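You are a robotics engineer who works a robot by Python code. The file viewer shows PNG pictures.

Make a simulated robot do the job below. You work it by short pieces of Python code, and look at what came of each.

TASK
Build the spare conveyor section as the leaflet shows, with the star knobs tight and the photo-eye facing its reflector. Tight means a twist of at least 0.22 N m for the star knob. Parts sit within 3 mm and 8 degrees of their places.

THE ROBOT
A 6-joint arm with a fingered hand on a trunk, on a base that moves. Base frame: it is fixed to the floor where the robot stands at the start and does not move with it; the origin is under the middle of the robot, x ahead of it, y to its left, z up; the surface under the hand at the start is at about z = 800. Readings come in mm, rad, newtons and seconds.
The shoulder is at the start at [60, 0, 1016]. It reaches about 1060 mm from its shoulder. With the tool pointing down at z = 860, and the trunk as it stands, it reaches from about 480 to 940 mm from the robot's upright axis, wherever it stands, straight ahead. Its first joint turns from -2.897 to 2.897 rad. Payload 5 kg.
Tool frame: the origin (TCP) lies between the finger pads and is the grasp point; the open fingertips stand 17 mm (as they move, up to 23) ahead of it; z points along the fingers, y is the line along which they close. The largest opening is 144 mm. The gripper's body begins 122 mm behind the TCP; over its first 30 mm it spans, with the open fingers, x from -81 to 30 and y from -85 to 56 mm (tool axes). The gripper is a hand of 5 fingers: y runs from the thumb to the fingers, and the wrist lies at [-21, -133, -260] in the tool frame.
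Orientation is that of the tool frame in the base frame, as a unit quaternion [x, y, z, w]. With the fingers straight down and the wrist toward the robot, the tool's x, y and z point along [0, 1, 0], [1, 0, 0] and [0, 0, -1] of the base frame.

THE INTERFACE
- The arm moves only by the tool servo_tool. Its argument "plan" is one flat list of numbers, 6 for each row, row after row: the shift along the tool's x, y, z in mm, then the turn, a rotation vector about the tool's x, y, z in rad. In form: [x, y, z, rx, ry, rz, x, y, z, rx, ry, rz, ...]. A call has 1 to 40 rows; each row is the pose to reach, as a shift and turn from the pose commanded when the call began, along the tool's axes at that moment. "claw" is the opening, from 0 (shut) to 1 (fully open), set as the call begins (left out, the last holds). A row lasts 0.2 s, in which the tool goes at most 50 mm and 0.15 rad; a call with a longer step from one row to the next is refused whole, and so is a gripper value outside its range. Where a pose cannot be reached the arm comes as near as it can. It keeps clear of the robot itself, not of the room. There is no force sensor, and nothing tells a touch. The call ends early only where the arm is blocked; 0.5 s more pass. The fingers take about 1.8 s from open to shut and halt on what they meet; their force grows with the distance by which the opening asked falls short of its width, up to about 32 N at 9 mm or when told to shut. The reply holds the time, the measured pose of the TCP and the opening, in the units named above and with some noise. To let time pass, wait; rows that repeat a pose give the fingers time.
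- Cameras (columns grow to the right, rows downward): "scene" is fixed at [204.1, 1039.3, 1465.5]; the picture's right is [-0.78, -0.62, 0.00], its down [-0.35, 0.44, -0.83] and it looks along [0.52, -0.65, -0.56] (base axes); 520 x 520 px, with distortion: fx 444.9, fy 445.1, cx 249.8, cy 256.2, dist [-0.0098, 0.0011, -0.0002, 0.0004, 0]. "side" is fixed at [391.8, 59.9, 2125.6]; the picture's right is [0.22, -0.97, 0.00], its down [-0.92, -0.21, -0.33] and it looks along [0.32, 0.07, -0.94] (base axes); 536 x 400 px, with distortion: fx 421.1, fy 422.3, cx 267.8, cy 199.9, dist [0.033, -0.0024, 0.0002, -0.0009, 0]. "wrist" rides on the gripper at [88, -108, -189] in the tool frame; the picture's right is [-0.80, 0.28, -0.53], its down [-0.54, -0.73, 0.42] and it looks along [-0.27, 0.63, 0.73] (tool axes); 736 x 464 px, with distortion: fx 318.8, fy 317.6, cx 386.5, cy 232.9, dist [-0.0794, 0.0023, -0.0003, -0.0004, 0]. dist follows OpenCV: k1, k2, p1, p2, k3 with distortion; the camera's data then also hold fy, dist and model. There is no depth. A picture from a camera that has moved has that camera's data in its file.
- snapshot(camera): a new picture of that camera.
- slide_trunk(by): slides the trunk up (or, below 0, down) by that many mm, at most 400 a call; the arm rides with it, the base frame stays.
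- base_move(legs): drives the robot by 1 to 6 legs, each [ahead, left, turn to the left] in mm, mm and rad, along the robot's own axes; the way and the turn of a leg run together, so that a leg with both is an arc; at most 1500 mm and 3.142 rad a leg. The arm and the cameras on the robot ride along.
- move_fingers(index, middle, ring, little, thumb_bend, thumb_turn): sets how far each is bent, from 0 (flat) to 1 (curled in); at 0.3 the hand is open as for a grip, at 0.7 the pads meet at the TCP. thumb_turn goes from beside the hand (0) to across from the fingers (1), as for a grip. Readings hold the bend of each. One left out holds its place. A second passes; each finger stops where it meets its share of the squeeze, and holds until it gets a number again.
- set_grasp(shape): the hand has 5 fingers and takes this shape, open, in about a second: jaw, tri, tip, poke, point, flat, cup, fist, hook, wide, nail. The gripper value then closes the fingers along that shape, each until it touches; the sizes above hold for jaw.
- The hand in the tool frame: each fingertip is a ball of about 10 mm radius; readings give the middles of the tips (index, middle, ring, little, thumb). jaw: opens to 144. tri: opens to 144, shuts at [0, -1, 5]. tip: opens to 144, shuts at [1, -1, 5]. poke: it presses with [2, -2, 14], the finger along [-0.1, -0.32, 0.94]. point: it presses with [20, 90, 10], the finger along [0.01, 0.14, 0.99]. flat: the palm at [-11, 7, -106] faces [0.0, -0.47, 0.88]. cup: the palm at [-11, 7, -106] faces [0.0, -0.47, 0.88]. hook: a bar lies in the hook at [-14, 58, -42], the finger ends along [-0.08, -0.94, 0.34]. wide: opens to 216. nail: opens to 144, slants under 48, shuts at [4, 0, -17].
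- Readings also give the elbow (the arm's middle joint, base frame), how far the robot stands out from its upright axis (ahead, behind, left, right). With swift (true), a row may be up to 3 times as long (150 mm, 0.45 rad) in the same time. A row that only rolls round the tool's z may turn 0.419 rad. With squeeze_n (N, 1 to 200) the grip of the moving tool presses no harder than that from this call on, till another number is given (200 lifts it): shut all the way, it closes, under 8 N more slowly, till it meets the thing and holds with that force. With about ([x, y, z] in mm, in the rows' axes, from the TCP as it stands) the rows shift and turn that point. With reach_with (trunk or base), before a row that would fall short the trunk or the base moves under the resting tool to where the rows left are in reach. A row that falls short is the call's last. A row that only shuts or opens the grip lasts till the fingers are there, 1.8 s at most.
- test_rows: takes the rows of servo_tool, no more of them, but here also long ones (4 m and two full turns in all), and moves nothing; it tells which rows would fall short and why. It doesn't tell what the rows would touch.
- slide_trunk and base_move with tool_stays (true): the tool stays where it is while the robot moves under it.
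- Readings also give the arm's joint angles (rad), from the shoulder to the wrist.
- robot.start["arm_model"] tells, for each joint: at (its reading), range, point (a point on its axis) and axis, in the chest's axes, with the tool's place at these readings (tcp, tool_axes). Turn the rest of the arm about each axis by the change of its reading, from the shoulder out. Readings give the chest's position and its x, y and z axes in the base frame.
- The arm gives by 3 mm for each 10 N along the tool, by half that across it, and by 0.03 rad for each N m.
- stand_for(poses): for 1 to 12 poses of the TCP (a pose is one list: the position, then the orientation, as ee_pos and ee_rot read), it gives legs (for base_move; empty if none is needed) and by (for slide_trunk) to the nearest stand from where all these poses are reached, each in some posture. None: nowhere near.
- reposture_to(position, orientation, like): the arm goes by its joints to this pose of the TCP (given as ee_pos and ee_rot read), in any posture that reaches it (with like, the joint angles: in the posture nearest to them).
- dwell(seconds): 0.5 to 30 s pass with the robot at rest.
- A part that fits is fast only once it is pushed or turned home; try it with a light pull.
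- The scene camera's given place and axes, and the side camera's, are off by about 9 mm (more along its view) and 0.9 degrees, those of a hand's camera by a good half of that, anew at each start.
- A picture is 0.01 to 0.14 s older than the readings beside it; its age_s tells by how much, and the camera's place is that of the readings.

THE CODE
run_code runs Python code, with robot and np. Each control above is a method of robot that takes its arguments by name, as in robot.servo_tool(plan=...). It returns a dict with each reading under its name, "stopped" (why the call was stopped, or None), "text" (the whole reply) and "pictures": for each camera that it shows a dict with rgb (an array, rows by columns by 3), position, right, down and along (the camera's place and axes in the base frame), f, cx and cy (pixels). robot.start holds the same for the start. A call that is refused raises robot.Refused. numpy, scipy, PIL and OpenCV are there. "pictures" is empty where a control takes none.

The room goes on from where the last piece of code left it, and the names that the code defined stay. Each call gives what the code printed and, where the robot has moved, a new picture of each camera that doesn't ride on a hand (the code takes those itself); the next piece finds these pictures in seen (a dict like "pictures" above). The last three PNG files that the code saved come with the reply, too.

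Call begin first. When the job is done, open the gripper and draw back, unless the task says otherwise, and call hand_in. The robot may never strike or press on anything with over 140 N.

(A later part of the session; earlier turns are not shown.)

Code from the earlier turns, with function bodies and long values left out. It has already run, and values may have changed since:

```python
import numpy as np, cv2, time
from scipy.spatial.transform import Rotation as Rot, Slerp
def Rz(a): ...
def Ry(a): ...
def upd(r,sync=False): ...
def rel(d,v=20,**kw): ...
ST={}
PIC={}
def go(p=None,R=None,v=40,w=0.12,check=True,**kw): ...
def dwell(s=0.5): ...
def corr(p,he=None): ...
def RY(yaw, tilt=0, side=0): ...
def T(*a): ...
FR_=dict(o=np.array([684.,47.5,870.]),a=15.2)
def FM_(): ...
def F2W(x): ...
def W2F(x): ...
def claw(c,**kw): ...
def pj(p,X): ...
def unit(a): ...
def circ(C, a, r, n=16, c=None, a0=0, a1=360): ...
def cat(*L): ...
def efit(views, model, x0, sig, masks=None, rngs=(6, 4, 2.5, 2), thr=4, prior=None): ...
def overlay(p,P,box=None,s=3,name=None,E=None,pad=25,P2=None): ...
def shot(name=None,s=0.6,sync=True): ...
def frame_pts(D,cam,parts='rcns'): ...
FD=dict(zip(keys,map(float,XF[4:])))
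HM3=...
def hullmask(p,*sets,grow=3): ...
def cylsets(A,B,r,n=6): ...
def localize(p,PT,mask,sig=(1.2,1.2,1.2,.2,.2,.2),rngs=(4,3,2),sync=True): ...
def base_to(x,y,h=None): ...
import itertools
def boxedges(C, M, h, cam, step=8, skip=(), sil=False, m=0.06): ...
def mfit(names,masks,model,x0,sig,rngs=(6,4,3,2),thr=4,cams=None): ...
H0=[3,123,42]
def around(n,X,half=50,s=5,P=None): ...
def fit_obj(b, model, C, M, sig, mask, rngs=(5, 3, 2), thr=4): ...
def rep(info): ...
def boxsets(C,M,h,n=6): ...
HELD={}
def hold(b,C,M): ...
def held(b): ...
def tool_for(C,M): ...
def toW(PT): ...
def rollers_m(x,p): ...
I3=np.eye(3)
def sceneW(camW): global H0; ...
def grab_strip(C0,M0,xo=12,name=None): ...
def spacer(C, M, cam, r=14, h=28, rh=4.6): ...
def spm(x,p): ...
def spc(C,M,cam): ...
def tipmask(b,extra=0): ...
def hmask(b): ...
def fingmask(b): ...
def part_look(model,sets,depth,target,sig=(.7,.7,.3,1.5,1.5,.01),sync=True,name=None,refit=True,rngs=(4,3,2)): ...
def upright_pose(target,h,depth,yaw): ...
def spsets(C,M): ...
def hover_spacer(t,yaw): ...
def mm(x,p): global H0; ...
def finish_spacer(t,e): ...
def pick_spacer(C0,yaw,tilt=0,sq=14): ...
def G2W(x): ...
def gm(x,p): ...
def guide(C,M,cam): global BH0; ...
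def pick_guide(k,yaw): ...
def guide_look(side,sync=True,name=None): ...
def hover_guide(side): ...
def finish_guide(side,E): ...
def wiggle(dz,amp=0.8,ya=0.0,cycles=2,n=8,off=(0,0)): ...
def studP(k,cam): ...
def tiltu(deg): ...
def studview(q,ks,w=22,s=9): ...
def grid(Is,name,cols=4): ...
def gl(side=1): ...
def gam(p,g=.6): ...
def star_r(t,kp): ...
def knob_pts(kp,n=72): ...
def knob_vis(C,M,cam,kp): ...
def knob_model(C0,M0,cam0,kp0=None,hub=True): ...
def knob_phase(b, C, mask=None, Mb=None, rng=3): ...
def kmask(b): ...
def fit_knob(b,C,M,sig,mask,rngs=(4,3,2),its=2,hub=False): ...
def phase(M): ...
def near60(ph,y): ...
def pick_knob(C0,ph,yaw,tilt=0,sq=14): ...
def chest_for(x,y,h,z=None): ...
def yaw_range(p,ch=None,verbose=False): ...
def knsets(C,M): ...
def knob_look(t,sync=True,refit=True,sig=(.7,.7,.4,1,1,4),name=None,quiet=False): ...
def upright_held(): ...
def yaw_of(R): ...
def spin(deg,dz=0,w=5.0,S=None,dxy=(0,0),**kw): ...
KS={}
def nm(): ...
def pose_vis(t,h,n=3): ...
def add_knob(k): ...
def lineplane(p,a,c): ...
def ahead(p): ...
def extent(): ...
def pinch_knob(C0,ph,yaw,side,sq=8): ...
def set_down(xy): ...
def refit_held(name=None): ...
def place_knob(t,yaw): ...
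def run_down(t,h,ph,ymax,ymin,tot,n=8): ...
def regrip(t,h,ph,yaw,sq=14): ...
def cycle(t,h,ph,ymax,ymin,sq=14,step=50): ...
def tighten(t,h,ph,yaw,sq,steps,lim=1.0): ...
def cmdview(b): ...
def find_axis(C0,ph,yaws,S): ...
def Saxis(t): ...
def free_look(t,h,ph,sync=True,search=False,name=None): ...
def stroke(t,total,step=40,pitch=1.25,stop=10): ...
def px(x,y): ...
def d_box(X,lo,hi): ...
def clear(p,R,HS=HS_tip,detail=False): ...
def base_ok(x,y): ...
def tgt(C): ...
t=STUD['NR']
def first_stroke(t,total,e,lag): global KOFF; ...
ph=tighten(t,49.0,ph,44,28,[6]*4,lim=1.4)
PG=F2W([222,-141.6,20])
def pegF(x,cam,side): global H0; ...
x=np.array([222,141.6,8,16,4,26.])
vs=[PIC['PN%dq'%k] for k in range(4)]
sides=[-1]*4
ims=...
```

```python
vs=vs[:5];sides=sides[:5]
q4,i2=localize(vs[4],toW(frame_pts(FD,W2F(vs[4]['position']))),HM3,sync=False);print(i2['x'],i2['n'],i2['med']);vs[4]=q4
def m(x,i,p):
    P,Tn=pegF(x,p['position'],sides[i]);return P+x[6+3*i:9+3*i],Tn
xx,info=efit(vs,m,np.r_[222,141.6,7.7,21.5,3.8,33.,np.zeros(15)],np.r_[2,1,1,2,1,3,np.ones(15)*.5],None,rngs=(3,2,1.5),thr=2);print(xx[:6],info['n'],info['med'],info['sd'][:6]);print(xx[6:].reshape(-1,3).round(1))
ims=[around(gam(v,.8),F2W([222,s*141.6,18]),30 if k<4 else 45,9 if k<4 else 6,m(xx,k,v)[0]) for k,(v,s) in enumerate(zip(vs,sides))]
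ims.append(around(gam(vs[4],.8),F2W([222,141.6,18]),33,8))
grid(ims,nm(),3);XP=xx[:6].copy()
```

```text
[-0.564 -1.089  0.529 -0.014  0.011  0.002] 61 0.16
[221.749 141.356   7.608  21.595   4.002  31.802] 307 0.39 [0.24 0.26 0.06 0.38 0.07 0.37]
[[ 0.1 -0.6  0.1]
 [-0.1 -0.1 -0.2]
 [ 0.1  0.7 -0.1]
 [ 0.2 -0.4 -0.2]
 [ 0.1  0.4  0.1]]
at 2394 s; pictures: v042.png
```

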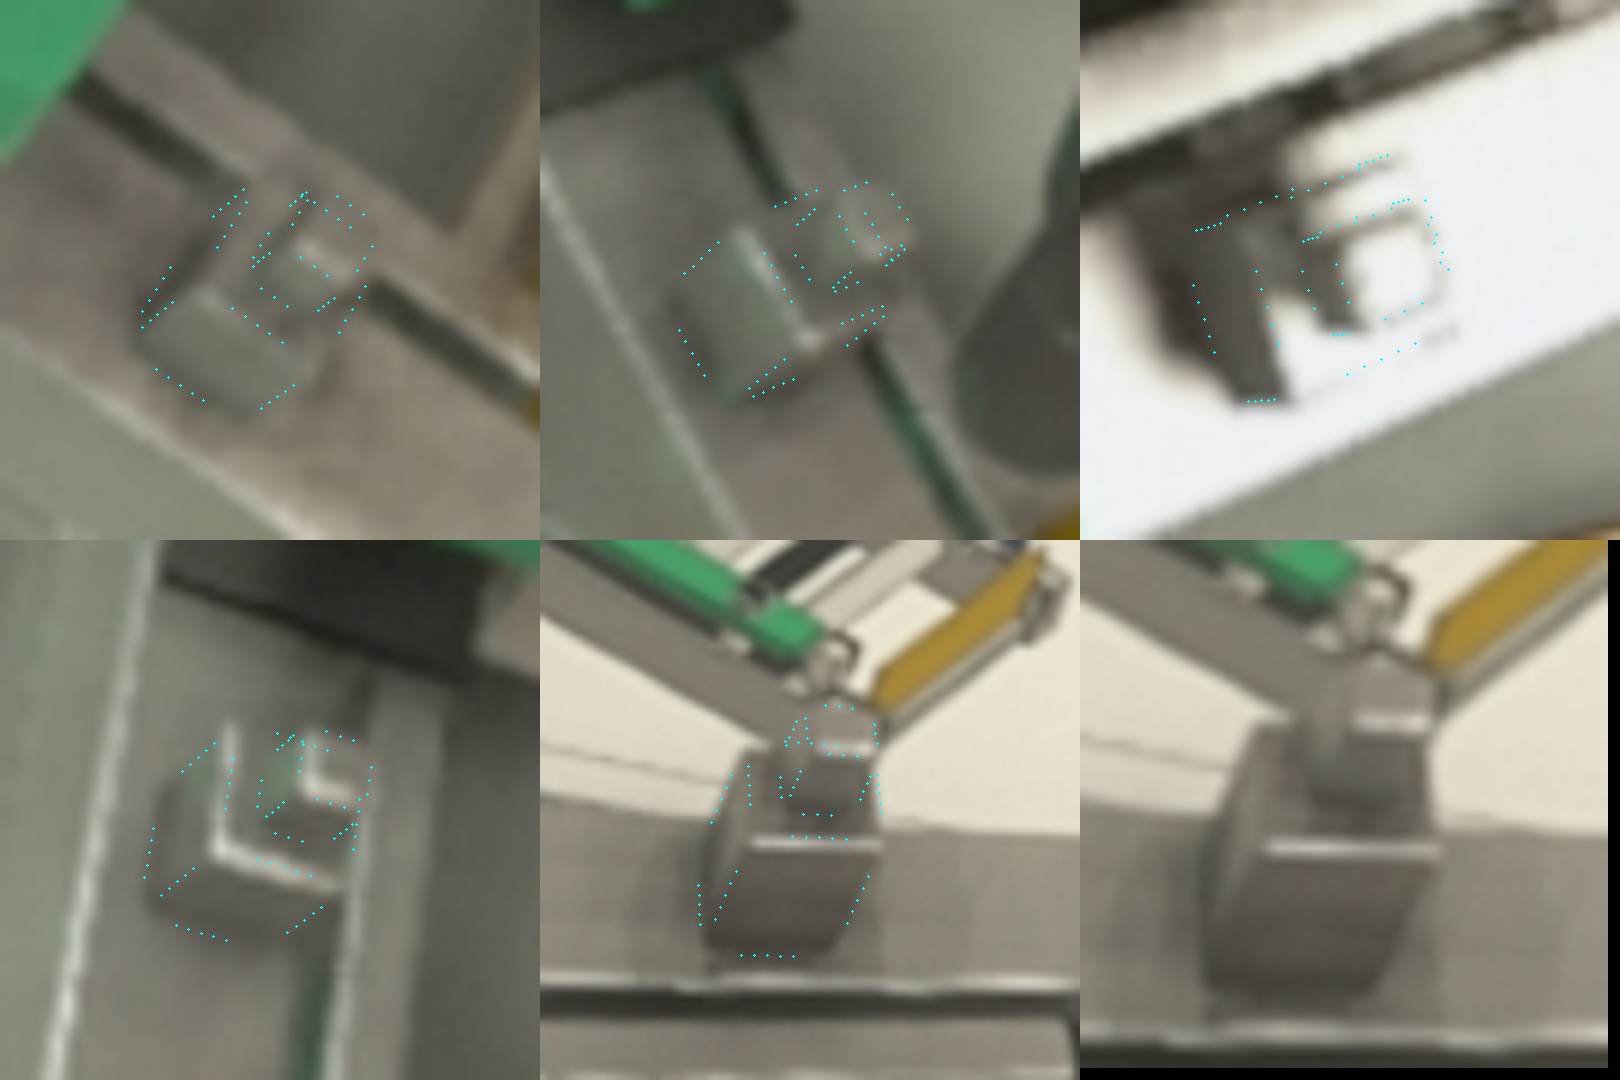

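```python
go([640,-230,1000],RY(10),v=20,w=.1,quiet=True)
upd(robot.set_grasp(shape='tip'));claw(0.30)
base_to(130,-330,0.03)
E0=np.array([711,-321,840.]);ims=[]
for k,(d,yaw) in enumerate([((-20,-90,70),10),((-10,-110,45),70),((10,-70,75),-35)]):
    p=E0+d
    go([p[0],p[1],960],RY(yaw),v=20,w=.1,quiet=True);go(p,v=15,quiet=True);b=shot('EY%d'%k)
    ims.append(around(gam(b,.8),E0-[0,0,18],45,7));go([p[0],p[1],930],v=15,quiet=True)
grid(ims,nm())
```

```text
base None [133.0, -326.4, 0.022] [133.3, -325.2, 1014.1] [749.7, -436.0, 1001.4]
at 2419 s; pictures: scene, side, v043.png
```

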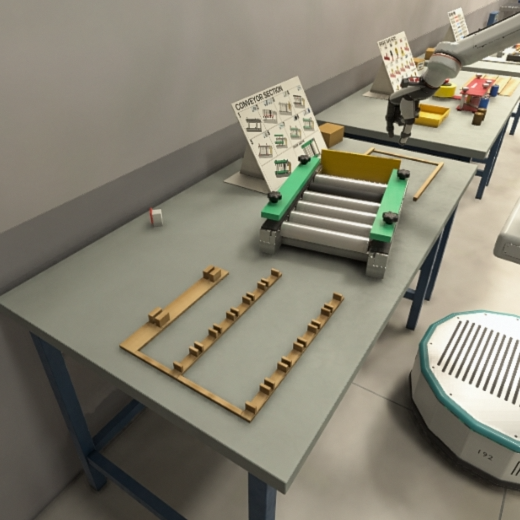

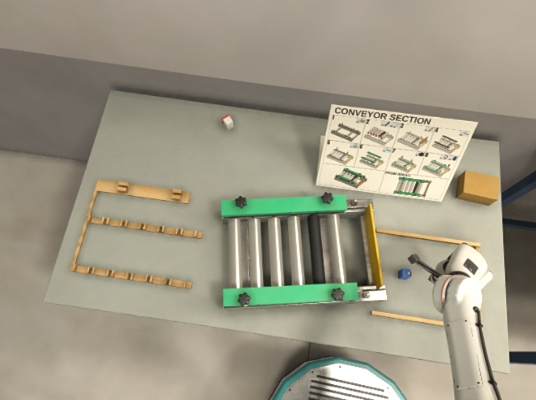

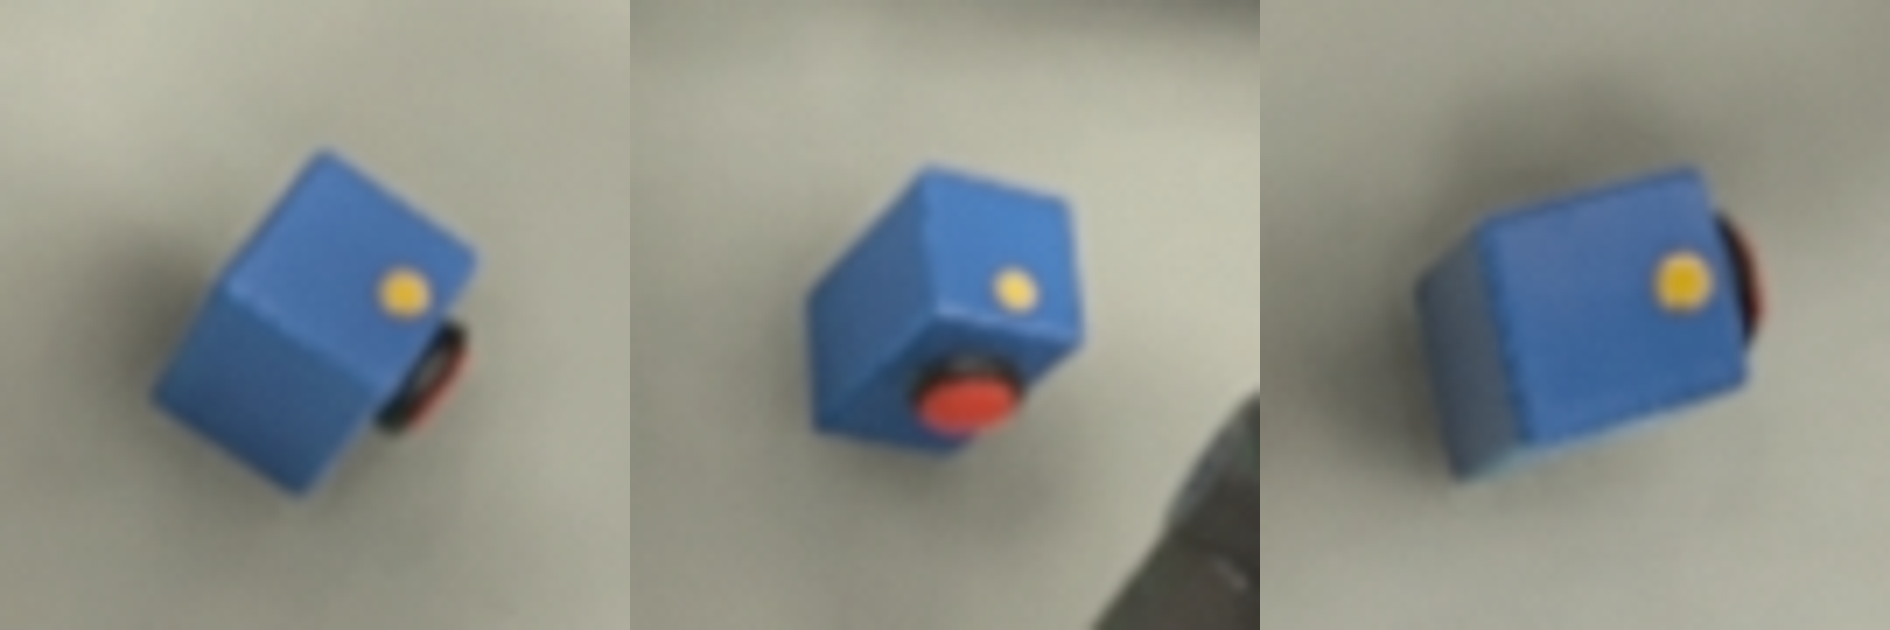

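```python
EP=np.array([12.,12,20,8,2.8,4,-13,8])  # half x (lens axis), half y, half z, led x, led r, lens out, lens z, lens r
def eye(C,M,cam,ep=None,ref=None):
    global H0
    ep=EP if ep is None else ep;H0=np.array([16.,16,22])
    A=boxedges(C-M[:,2]*ep[2],M,ep[:3],cam,step=4,sil=True,m=.1)
    L=circ(C+M@[ep[3],0,.3],M[:,2],ep[4],10,cam)
    F=circ(C+M@[ep[0]+ep[5],0,ep[6]],M[:,0],ep[7],14,C+M@[0,0,100])
    if ((np.array(cam)-C)@M)[0]<ep[0]+45: F=(F[0]*0+cam,F[1])
    return cat(A,L,F)
def lensmask(b,C,M,ep=None):
    ep=EP if ep is None else ep
    return hullmask(b,*cylsets(C+M@[ep[0],0,ep[6]],C+M@[ep[0]+ep[5],0,ep[6]],ep[7],1),grow=1)
names=['EY0','EY1','EY2','eye2']
print(T('EY0',tuple(pj(corr(PIC['EY0']),E0-[0,0,18])[0].round()+(np.array([405,294])/7-45.5)),'EY2',tuple(pj(corr(PIC['EY2']),E0-[0,0,18])[0].round()+(np.array([1683-1260,283])/7-45.5)),'EY1',tuple(pj(corr(PIC['EY1']),E0-[0,0,18])[0].round()+(np.array([1015-630,290])/7-45.5))))
x=np.r_[711,-321,840,-85,EP]
def mod(x,p): return eye(x[:3],Rz(x[3]),p['position'],x[4:])
grid([around(gam(corr(PIC[n]),.8),E0-[0,0,18],35,7,mod(x,corr(PIC[n]))[0]) for n in names],nm())
```

```text
(array([ 711.072, -327.656,  842.151]), [0.39, 0.35, 0.14])
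at 2419 s; pictures: v044.png
```

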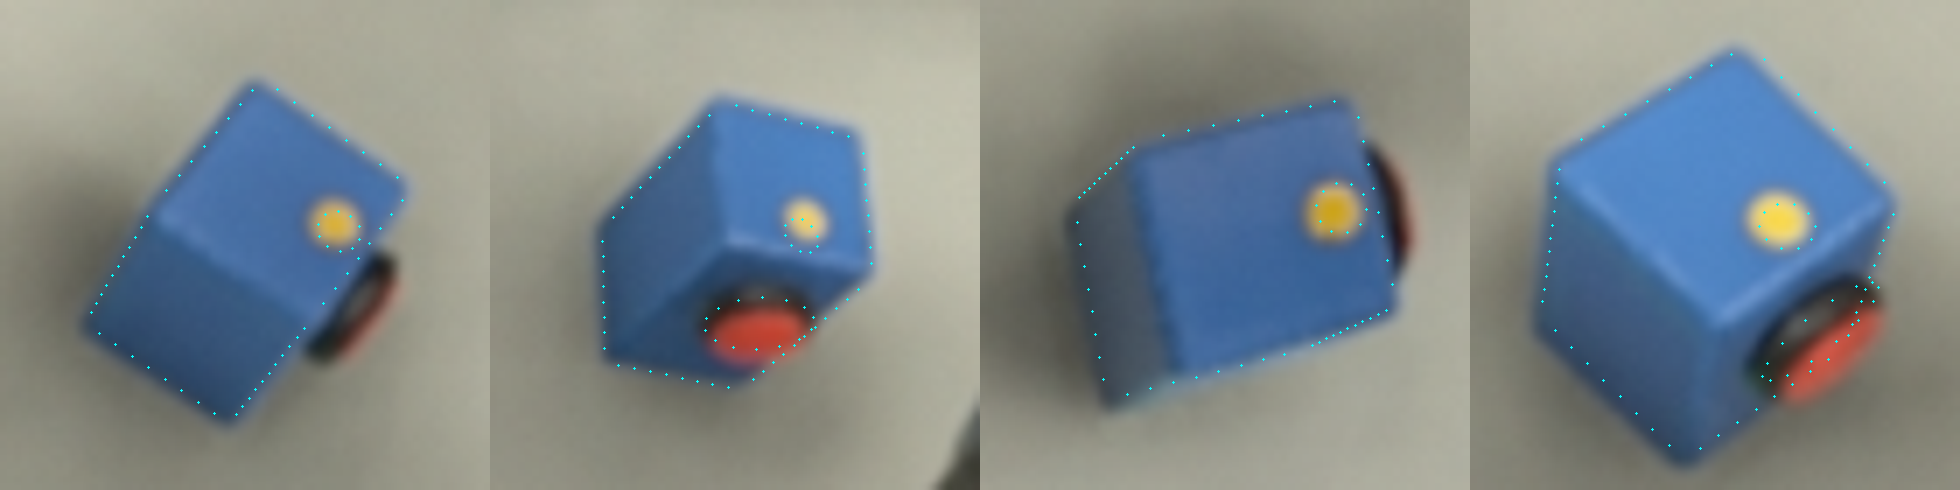

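```python
EP=np.array([12.6,12.4,21,7.5,3,5.5,-12.5,8.3])
def eye(C,M,cam,ep=None):
    global H0
    ep=EP if ep is None else ep;H0=np.array([16.,16,22])
    return cat(boxedges(C-M[:,2]*ep[2],M,ep[:3],cam,step=4,sil=True,m=.1),circ(C+M@[ep[3],0,.5],M[:,2],ep[4],10,cam))
x=np.r_[711,-320.5,841.3,-85,EP[:5]]
def mod(x,p): return eye(x[:3],Rz(x[3]),p['position'],x[4:])
masks=[lensmask(corr(PIC[n]),x[:3],Rz(x[3])) for n in names]
x,info=mfit(names,masks,mod,x,[2,2,2,3,1,1,1.5,1,.5],rngs=(3,2,2))
EP[:5]=x[4:];CE=x[:3].copy();AE=x[3];print('bottom',x[2]-2*x[6])
grid([overlay(gam(v,.8),P,None,7,pad=8) for v,P in zip(info['vs'],info['P'])],nm())
```

```text
[ 710.39 -320.71  841.07  -82.77   12.38   12.09   21.02    7.13    2.83] 217 0.16 [0.6  0.52 1.05 0.45 0.09 0.1  0.23 0.18 0.11]
bottom 799.0290648191628
at 2419 s; pictures: v045.png
```

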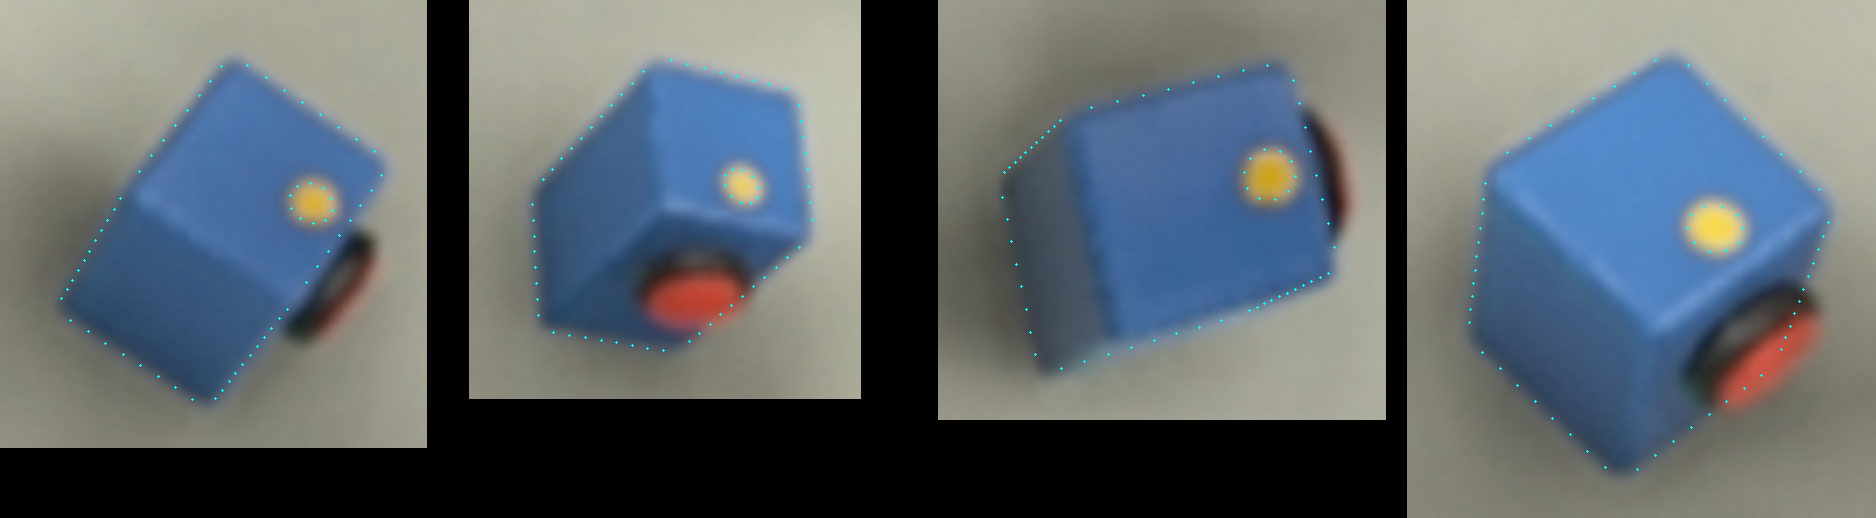

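```python
def fingmask(b):
    f=np.array(ST['r']['fingertips']);sph=np.array([unit(v) for v in itertools.product((-1,0,1),repeat=3) if any(v)])
    return hullmask(b,*[b['tp']+np.vstack([t+sph*10,t*[1,.8,1]+[0,28,-45]+sph*12])@b['tR'].T for t in f[:2] if t[2]>-30],grow=1)
def emask(b,C,M): return kmask(b)|lensmask(b,C,M)
def pick_box(model,maskf,C0,a0,dyaw,depth=7,sq=16,xoff=0):
    M=Rz(a0);R=RY(a0+dyaw);Gc=np.array([0,0,4.5]);g=lambda C,M:C+M@[xoff,0,-depth]
    go(g(C0,M)-R@Gc+[0,0,55],R,v=20,w=.1,quiet=True);b=shot();C,M,i1=fit_obj(b,model,C0,M,[3,3,.6,.2,.2,3],maskf(b,C0,M),rngs=(6,4,2));print(C,phase(M),rep(i1))
    R=RY(phase(M)+dyaw)
    go(g(C,M)-R@Gc+[0,0,14],R,v=10,quiet=True);b=shot();C,M,i1=fit_obj(b,model,C,M,[2,2,.5,.2,.2,2],maskf(b,C,M));print(C,phase(M),rep(i1))
    go(g(C,M)-R@Gc,R,v=4,quiet=True);claw(0,squeeze_n=sq);r=dwell(.8);print(r['width'],r['fingertips'])
    b=shot(sync=False);C,M,i1=fit_obj(b,model,C,M,[2,2,.5,1,1,4],maskf(b,C,M),rngs=(4,3,2));hold(b,C,M);print(HELD['c'],rep(i1));I0=around(gam(b,.8),C-[0,0,15],55,6,i1['P'])
    rel([0,0,16],v=5,quiet=True);rel([0,0,30],v=12,quiet=True)
    b=shot(sync=False);C,M=held(b);C,M,i1=fit_obj(b,model,C,M,[1.5,1.5,.5,4,4,4],maskf(b,C,M),rngs=(4,3,2));hold(b,C,M);print(HELD['c'],HELD['M'].round(3),rep(i1))
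    return [I0,around(gam(b,.8),C-[0,0,15],55,6,i1['P'])]
claw(0.27)
grid(pick_box(eye,emask,CE,AE,90),nm())
```

```text
[ 710.342 -321.05   841.202] -82.8358904679342 [ 0.33 -0.09  0.13 -0.05 -0.02 -0.07] n46 med0.08 sd[0.24 0.28 0.55 0.19 0.19 0.99]
[ 709.548 -320.956  841.055] -82.70339731423005 [-0.19 -0.78 -0.15  0.02 -0.03  0.13] n36 med0.11 sd[0.23 0.3  0.46 0.19 0.19 0.93]
20.3 [[0.4, 18.9, 6.0], [-11.6, -3.0, -83.3], [-35.7, -7.2, -92.7], [-51.6, -7.4, -100.2], [0.4, -23.0, 4.0]]
[-0.451 -1.222 -1.988] [ 1.61 -2.39 -0.01 -0.15 -0.08  1.01] n27 med0.12 sd[0.39 0.5  0.47 0.74 0.57 1.29]
[-0.408 -1.48  -1.996] [[-1.     0.029  0.006]
 [ 0.029  1.    -0.006]
 [-0.006 -0.006 -1.   ]] [-0.05 -0.26  0.01  0.59 -0.27  0.35] n28 med0.07 sd[0.44 0.54 0.47 0.88 0.67 1.35]
at 2432 s; pictures: scene, side, v046.png
```

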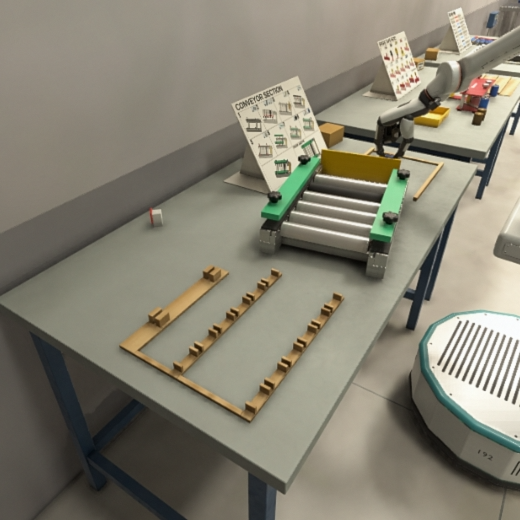

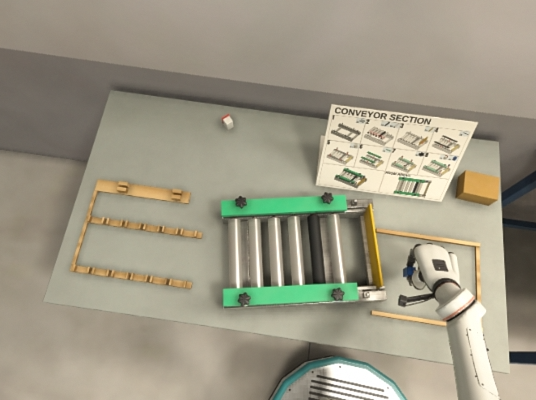

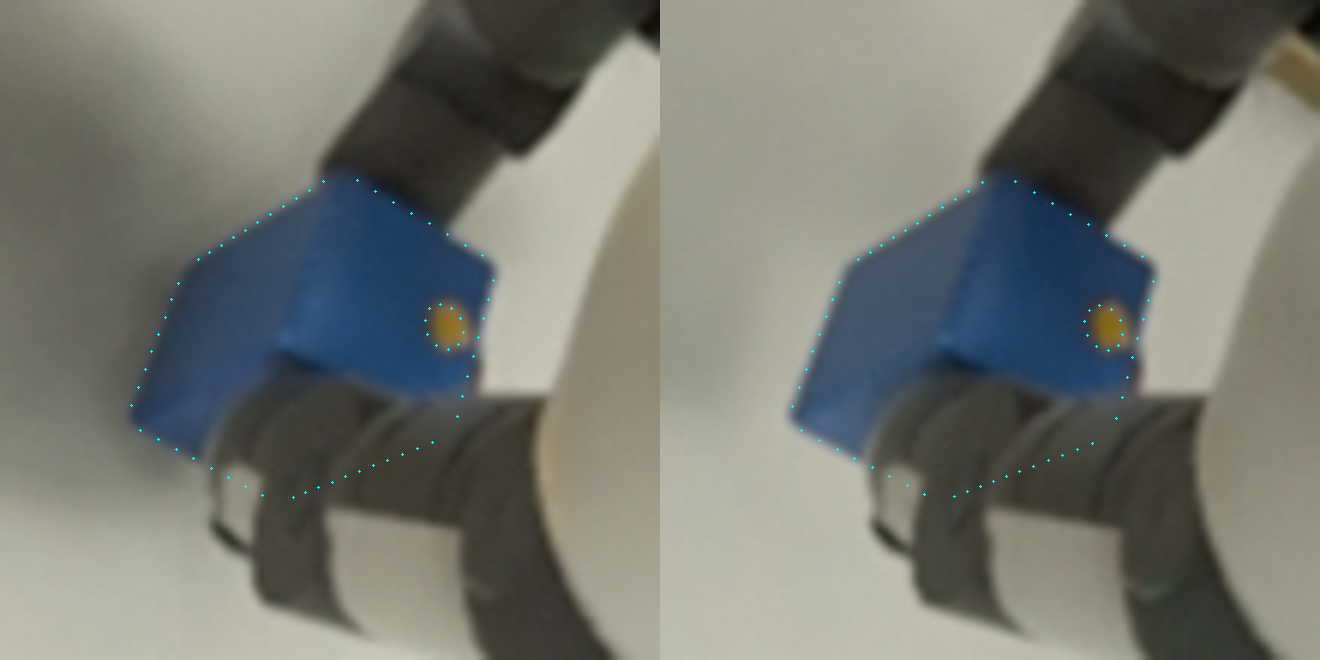

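```python
PEG={1:np.array([221.75,141.5]),-1:np.array([221.75,-141.5])}
def box_target(side,hb,H,off=(0,0)):
    # lens / plate faces inward
    return F2W(np.r_[PEG[side]+off,hb+H]),Rz(FR_['a']+(180 if side>0 else 0))
def box_look(model,maskf,half,side,sync=True,sig=(.8,.8,.3,2,2,2)):
    b=shot(sync=False);c0=HELD['c'].copy();M0=HELD['M'].copy();C,M=held(b)
    C,M,i=fit_obj(b,model,C,M,sig,maskf(b,C,M),rngs=(4,3,2));hold(b,C,M)
    PT=sceneW(b['position']);om=hullmask(b,*boxsets(C-M[:,2]*half[2],M,half+[5,3,1],1))
    q,i2=localize(b,PT,HM3|kmask(b)|om,sync=sync);q['om']=om|kmask(b)
    C,M=held(q);e=W2F(C-M[:,2]*2*half[2])-np.r_[PEG[side],0];lag=q['tp']-ST['p']
    re=np.degrees(Rot.from_matrix(FM_().T@M@box_target(side,0,0)[1].T@FM_()).as_rotvec())
    print('slip',(HELD['c']-c0).round(1),np.degrees(Rot.from_matrix(M0.T@HELD['M']).as_rotvec()).round(1),i['n'],i['med'],'loc',i2['x'][:3].round(1),i2['n'],i2['med'],'| bottom',e.round(1),'rot',re.round(1),'lag',lag.round(1))
    return q,np.vstack([model(C,M,q['position'])[0],PT[0]]),e,lag
def peg_off(q,side):
    def m(x,i,p):
        P,Tn=pegF(np.r_[221.75,141.5,XP[2:]],p['position'],side);return P+FM_()@x,Tn
    x,info=efit([q],m,np.zeros(3),[2,2,.4],[q['om']],rngs=(4,3,2),thr=2);print('peg off',x.round(2),info['n'],info['med'],info['sd'])
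    return x,around(gam(q,.8),F2W(np.r_[PEG[side],25]),45,8,m(x,0,q)[0])
go([720,-330,1020],v=20,quiet=True);go([790,-340,1020],RY(-20),v=20,w=.08,quiet=True)
base_to(212,-110,0.074)
EH=2*EP[2];EHF=EP[:3].copy()
go(*tool_for(*box_target(1,105,EH)),v=15,w=.08,quiet=True);q,P,e,lag=box_look(eye,emask,EHF,1)
go(*tool_for(*box_target(1,68,EH)),v=10,w=.05,quiet=True);q,P,e,lag=box_look(eye,emask,EHF,1)
off,I=peg_off(q,1);overlay(q,P,(0,0,736,464),2,nm());I.save(nm())
```

```text
base None [202.3, -105.9, 0.078] [205.0, -105.1, 1014.8] [858.7, -85.8, 1021.1]
slip [-0.5 -0.2 -0. ] [1.3 0.9 0. ] 12 0.12 loc [ 0.2 -1.5  0. ] 100 0.35 | bottom [  0.3  -0.4 106.7] rot [ 0.9 -1.4 -0. ] lag [0. 0. 0.]
slip [-0.6  0.3 -0.1] [ 0.9 -0.5 -0.1] 12 0.16 loc [-0.4 -0.6  0.2] 99 0.25 | bottom [ 2.1 -1.  67. ] rot [-0.3 -0.8 -0.2] lag [0. 0. 0.]
peg off [-0.05  0.71 -0.05] 45 0.3 [0.23 0.22 0.4 ]
at 2443 s; pictures: scene, side, v047.png, v048.png
```

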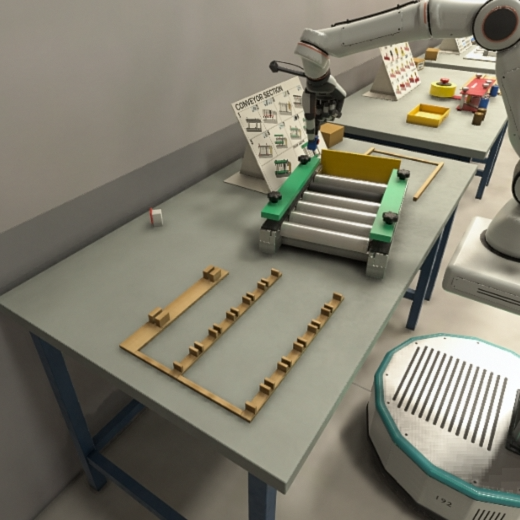

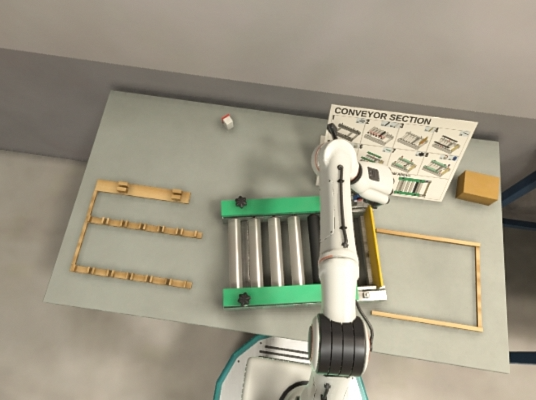

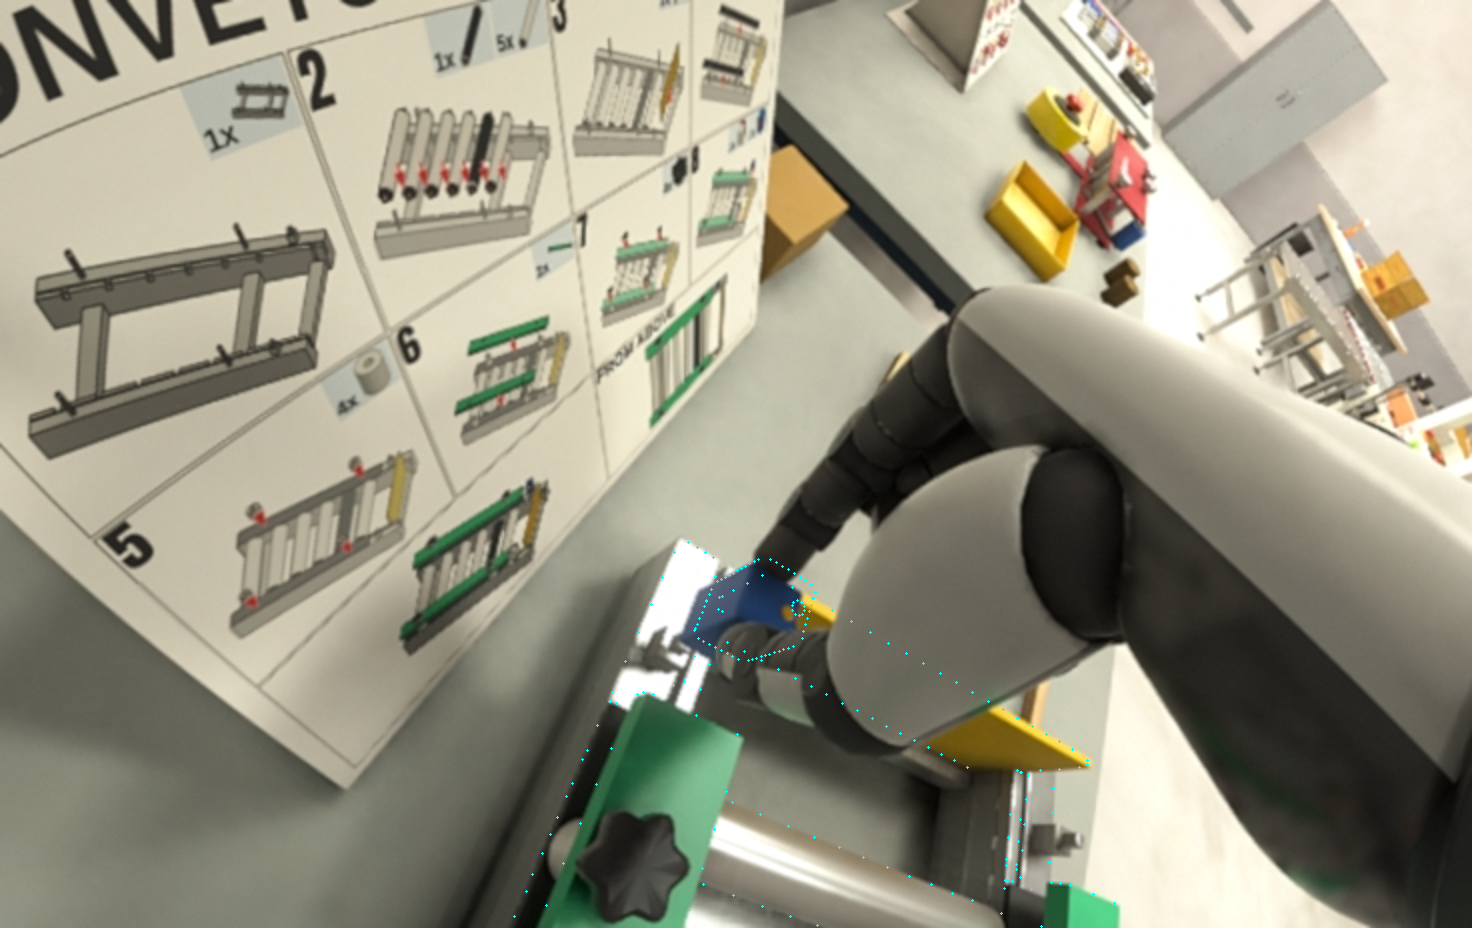

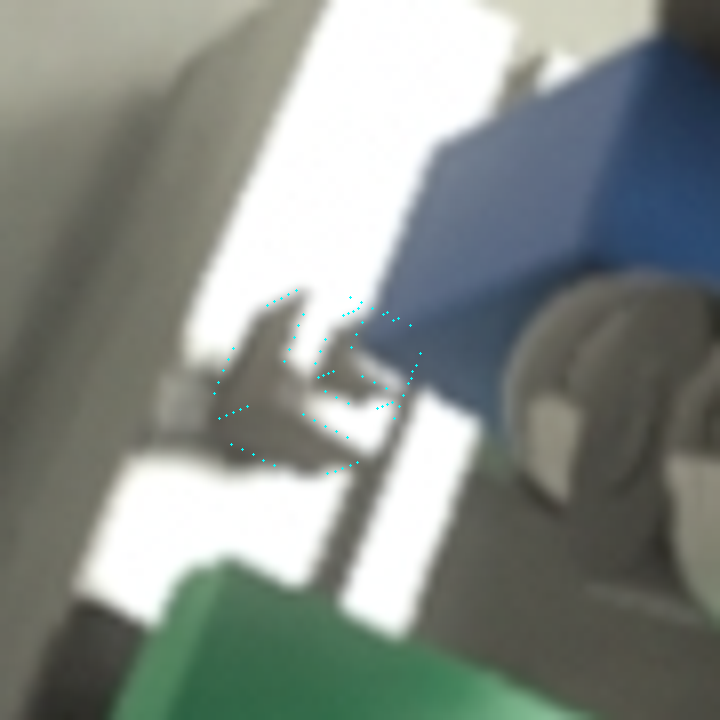

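```python
print(ST['r']['fingertips'],ST['r']['width'])
b=q;C0,M0=held(b);best=[]
for dz in(0,3,6,9):
  for ry in(-12,0,12):
    Cc=C0-M0[:,2]*dz;Mc=M0@Ry(ry)
    C,M,i=fit_obj(b,eye,Cc,Mc,[3,3,3,6,8,6],emask(b,Cc,Mc),rngs=(6,4,3,2));best.append((i['n']/(0.2+i['med']),C,M,i))
best.sort(key=lambda a:-a[0])
for s,C,M,i in best[:5]:print(round(s),(C-b['tp'])@b['tR'],np.degrees(Rot.from_matrix(M0.T@M).as_rotvec()).round(1),i['n'],i['med'])
s,C,M,i=best[0]
grid([around(gam(b,.8),C-[0,0,15],55,7),around(gam(b,.8),C-[0,0,15],55,7,i['P'])],nm())
```

```text
[[0.4, 18.9, 6.0], [-11.6, -3.0, -83.3], [-35.7, -7.2, -92.7], [-51.6, -7.4, -100.2], [0.4, -23.0, 4.0]] 20.3
97 [-1.802 -0.513  6.4  ] [-4.1  3.8 -0.9] 32 0.13
97 [-0.222 -3.152  2.726] [-2.5  3.1 -1.2] 29 0.1
94 [-0.437 -2.542  3.944] [-2.6  2.8 -0.5] 29 0.11
94 [-1.492 -0.799  6.255] [-3.9  3.4 -1.3] 29 0.11
93 [-0.929 -1.725  5.125] [-3.1  3.  -0.8] 28 0.1
at 2443 s; pictures: v049.png
```

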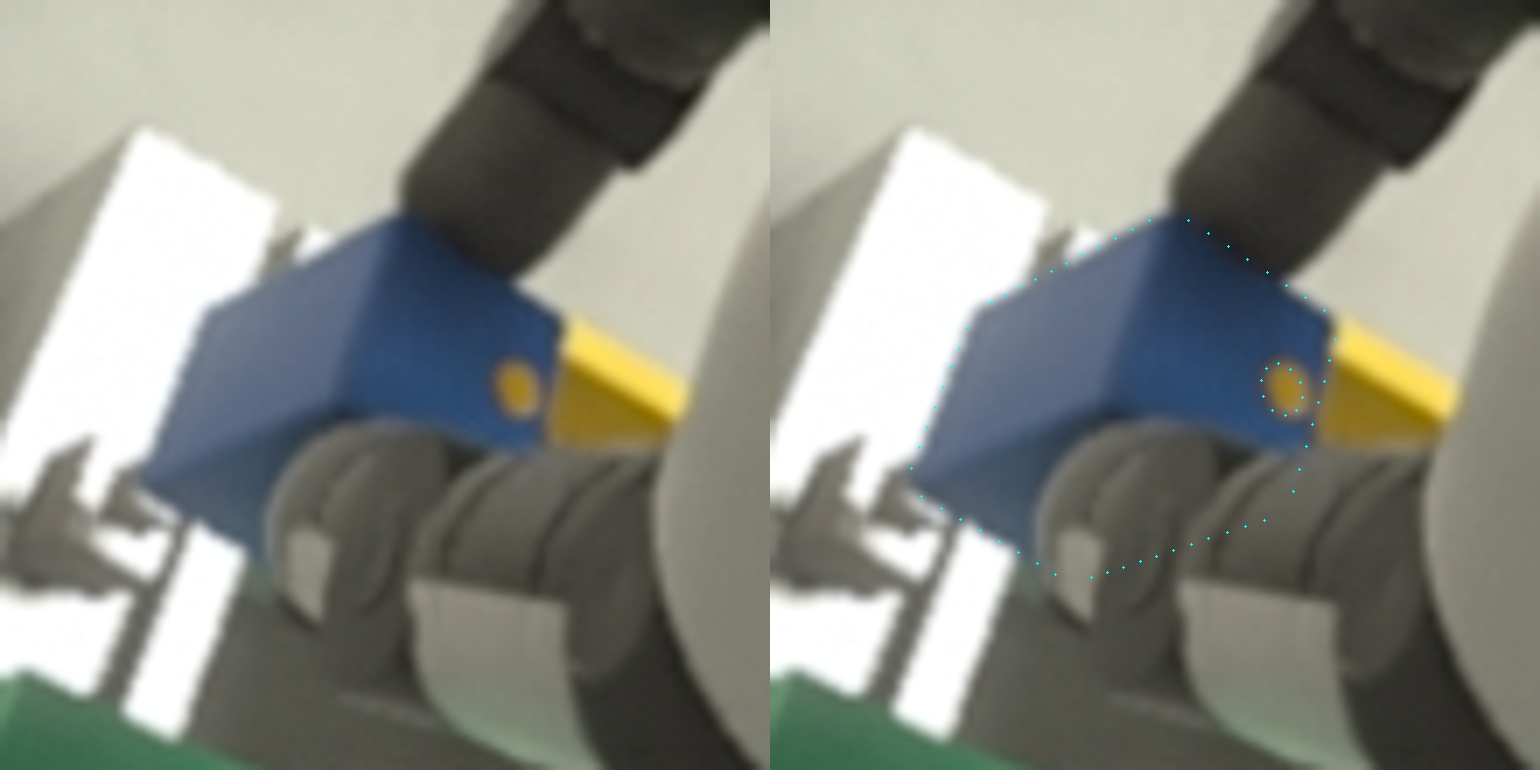

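```python
Mi=b['tR']@np.array([[-1,.029,0],[.029,1,0],[0,0,-1]]);Mi=Rot.from_matrix(Mi).as_matrix()@Ry(3.4);Ci=b['tp']+b['tR']@[-.8,-1.7,5]
C,M,i=fit_obj(b,eye,Ci,Mi,[2,.3,2,1.5,4,2],emask(b,Ci,Mi),rngs=(4,3,2));hold(b,C,M);print(HELD['c'],rep(i))
OFFP=np.array([0,.6])
go(*tool_for(*box_target(1,35.5,EH,OFFP)),v=7,w=.03,quiet=True,claw=0,squeeze_n=9)
q,P,e,lag=box_look(eye,emask,EHF,1,sig=(1,.4,1,1.5,2,2));print(HELD['c'],ST['r']['width'])
overlay(gam(q,.8),P,(310,250,440,380),7,nm())
```

```text
[-1.027 -1.71   5.163] [ 0.24 -0.02 -0.15 -0.47 -0.19 -0.49] n29 med0.12 sd[0.42 0.29 0.68 0.63 0.64 1.24]
slip [ 0.3  0.1 -0.2] [-0.1  0.4  0.3] 31 0.12 loc [-0.3 -0.8 -0.5] 93 0.31 | bottom [-1.   1.1 35.8] rot [0.4 0.3 0.2] lag [0. 0. 0.]
[-0.679 -1.627  5.005] 20.7
at 2445 s; pictures: scene, side, v050.png
```

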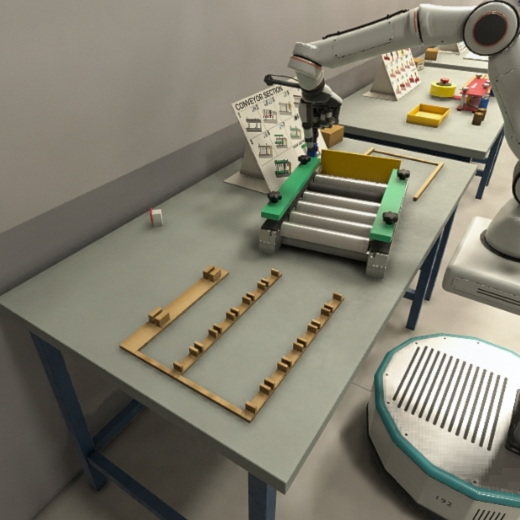

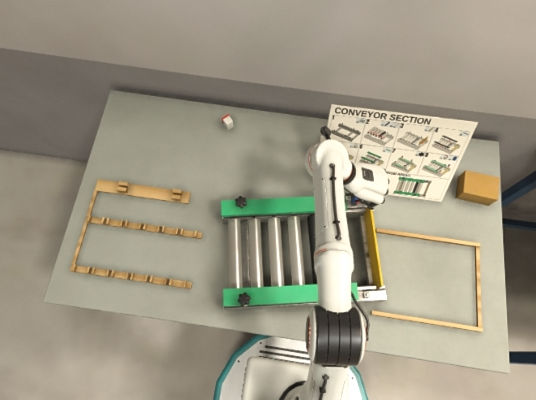

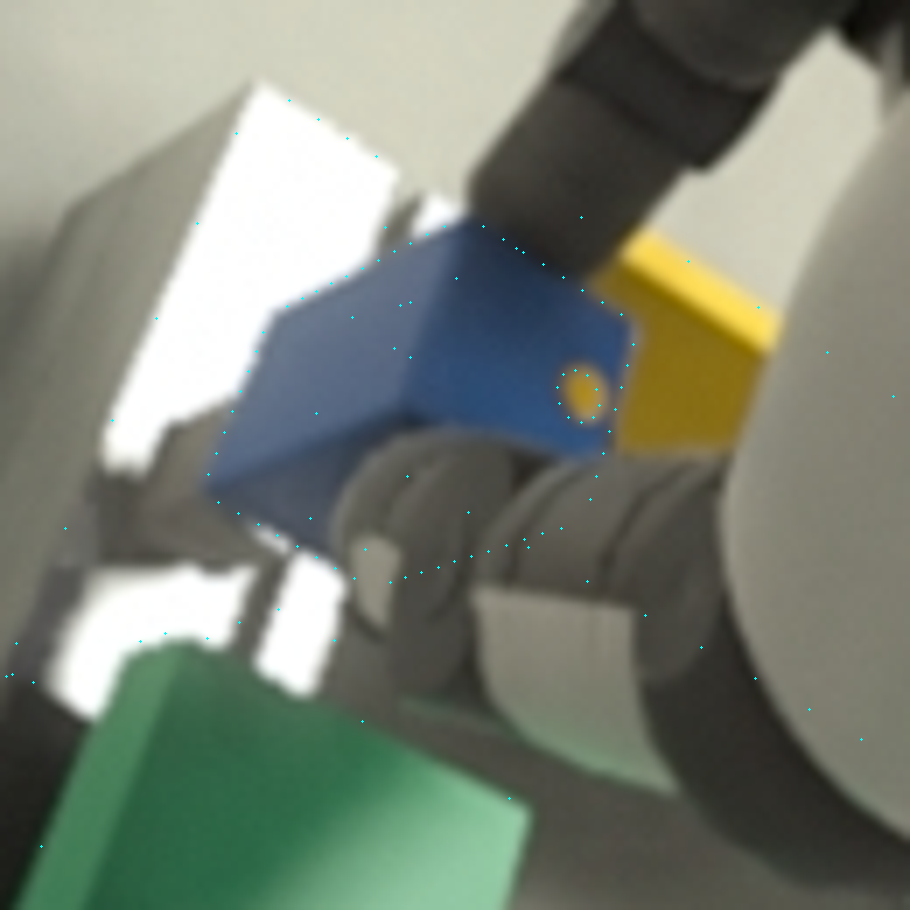

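```python
SB=(1,.4,1,1.5,2,2)
rel(FM_()@np.r_[OFFP-e[:2],-2],v=1.5,quiet=True);q,P,e,lag=box_look(eye,emask,EHF,1,sync=False,sig=SB)
for k in range(6):
    rel(FM_()@np.r_[.5*(OFFP-e[:2]),-3],v=1.5,quiet=True);q,P,e,lag=box_look(eye,emask,EHF,1,sync=False,sig=SB)
    if lag[2]>1.8 or e[2]<22.3 or HELD['c'][2]<2:break
print(HELD['c']);overlay(gam(q,.8),P,(310,250,440,380),7,nm())
```

```text
slip [0.1 0.  0.1] [-0.2 -0.1 -0. ] 30 0.14 loc [-0.7 -1.3 -0.1] 92 0.25 | bottom [ 0.6  0.9 33.8] rot [0.3 0.5 0.2] lag [ 0.4 -0.6  0.1]
slip [-0.2  0.  -0.1] [-0.2  0.4 -0.2] 31 0.11 loc [-0.8 -1.7 -0. ] 91 0.31 | bottom [-0.6  1.3 30.8] rot [0.7 0.6 0. ] lag [ 0.6  0.3 -0.1]
slip [-0.4 -0.1  0.3] [-0.1 -0.1  0.4] 29 0.08 loc [ 0.1 -1.  -0.6] 90 0.24 | bottom [-0.6  0.8 29.9] rot [0.7 0.7 0.4] lag [0.9 0.5 2.2]
[-1.254 -1.694  5.214]
at 2450 s; pictures: scene, side, v051.png
```

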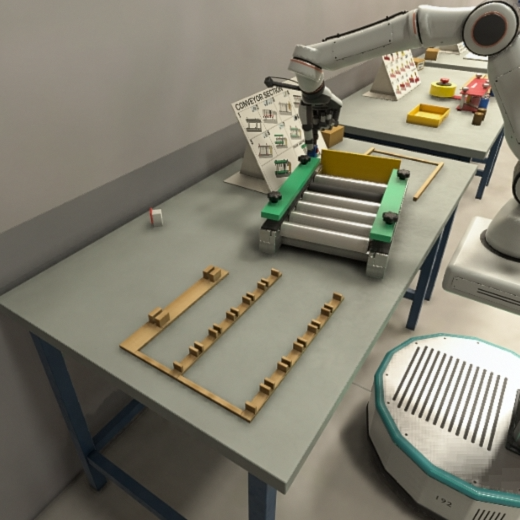

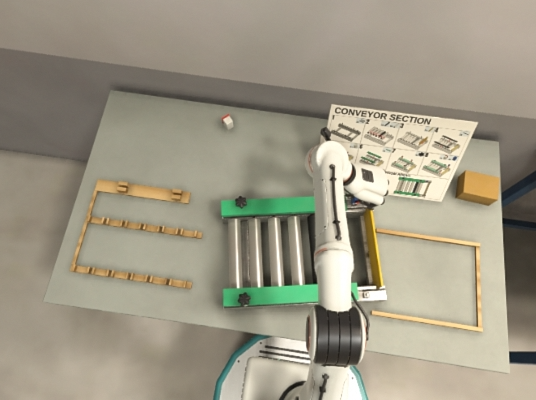

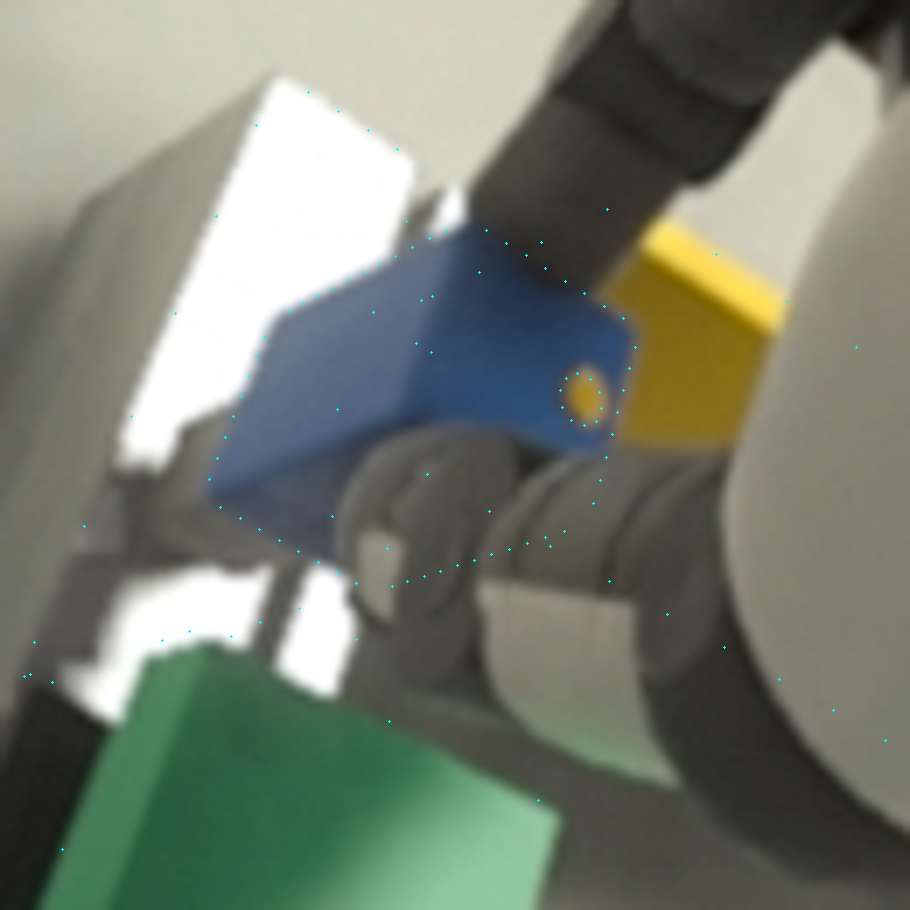

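```python
wiggle(0,amp=1.3,cycles=2,n=10,off=(.4,0));q,P,e,lag=box_look(eye,emask,EHF,1,sync=False,sig=SB)
print(HELD['c'],ST['r']['width']);overlay(gam(q,.8),P,(310,250,440,380),7,nm())
```

```text
slip [ 0.1  0.1 -0.3] [ 0.1 -1.2  0.1] 29 0.17 loc [-2.  -2.2 -0.4] 91 0.26 | bottom [ 0.4 -0.2 28.5] rot [-0.5  0.5  0.5] lag [0.8 0.1 0.5]
[-1.12  -1.582  4.875] 18.5
at 2454 s; pictures: scene, side, v052.png
```

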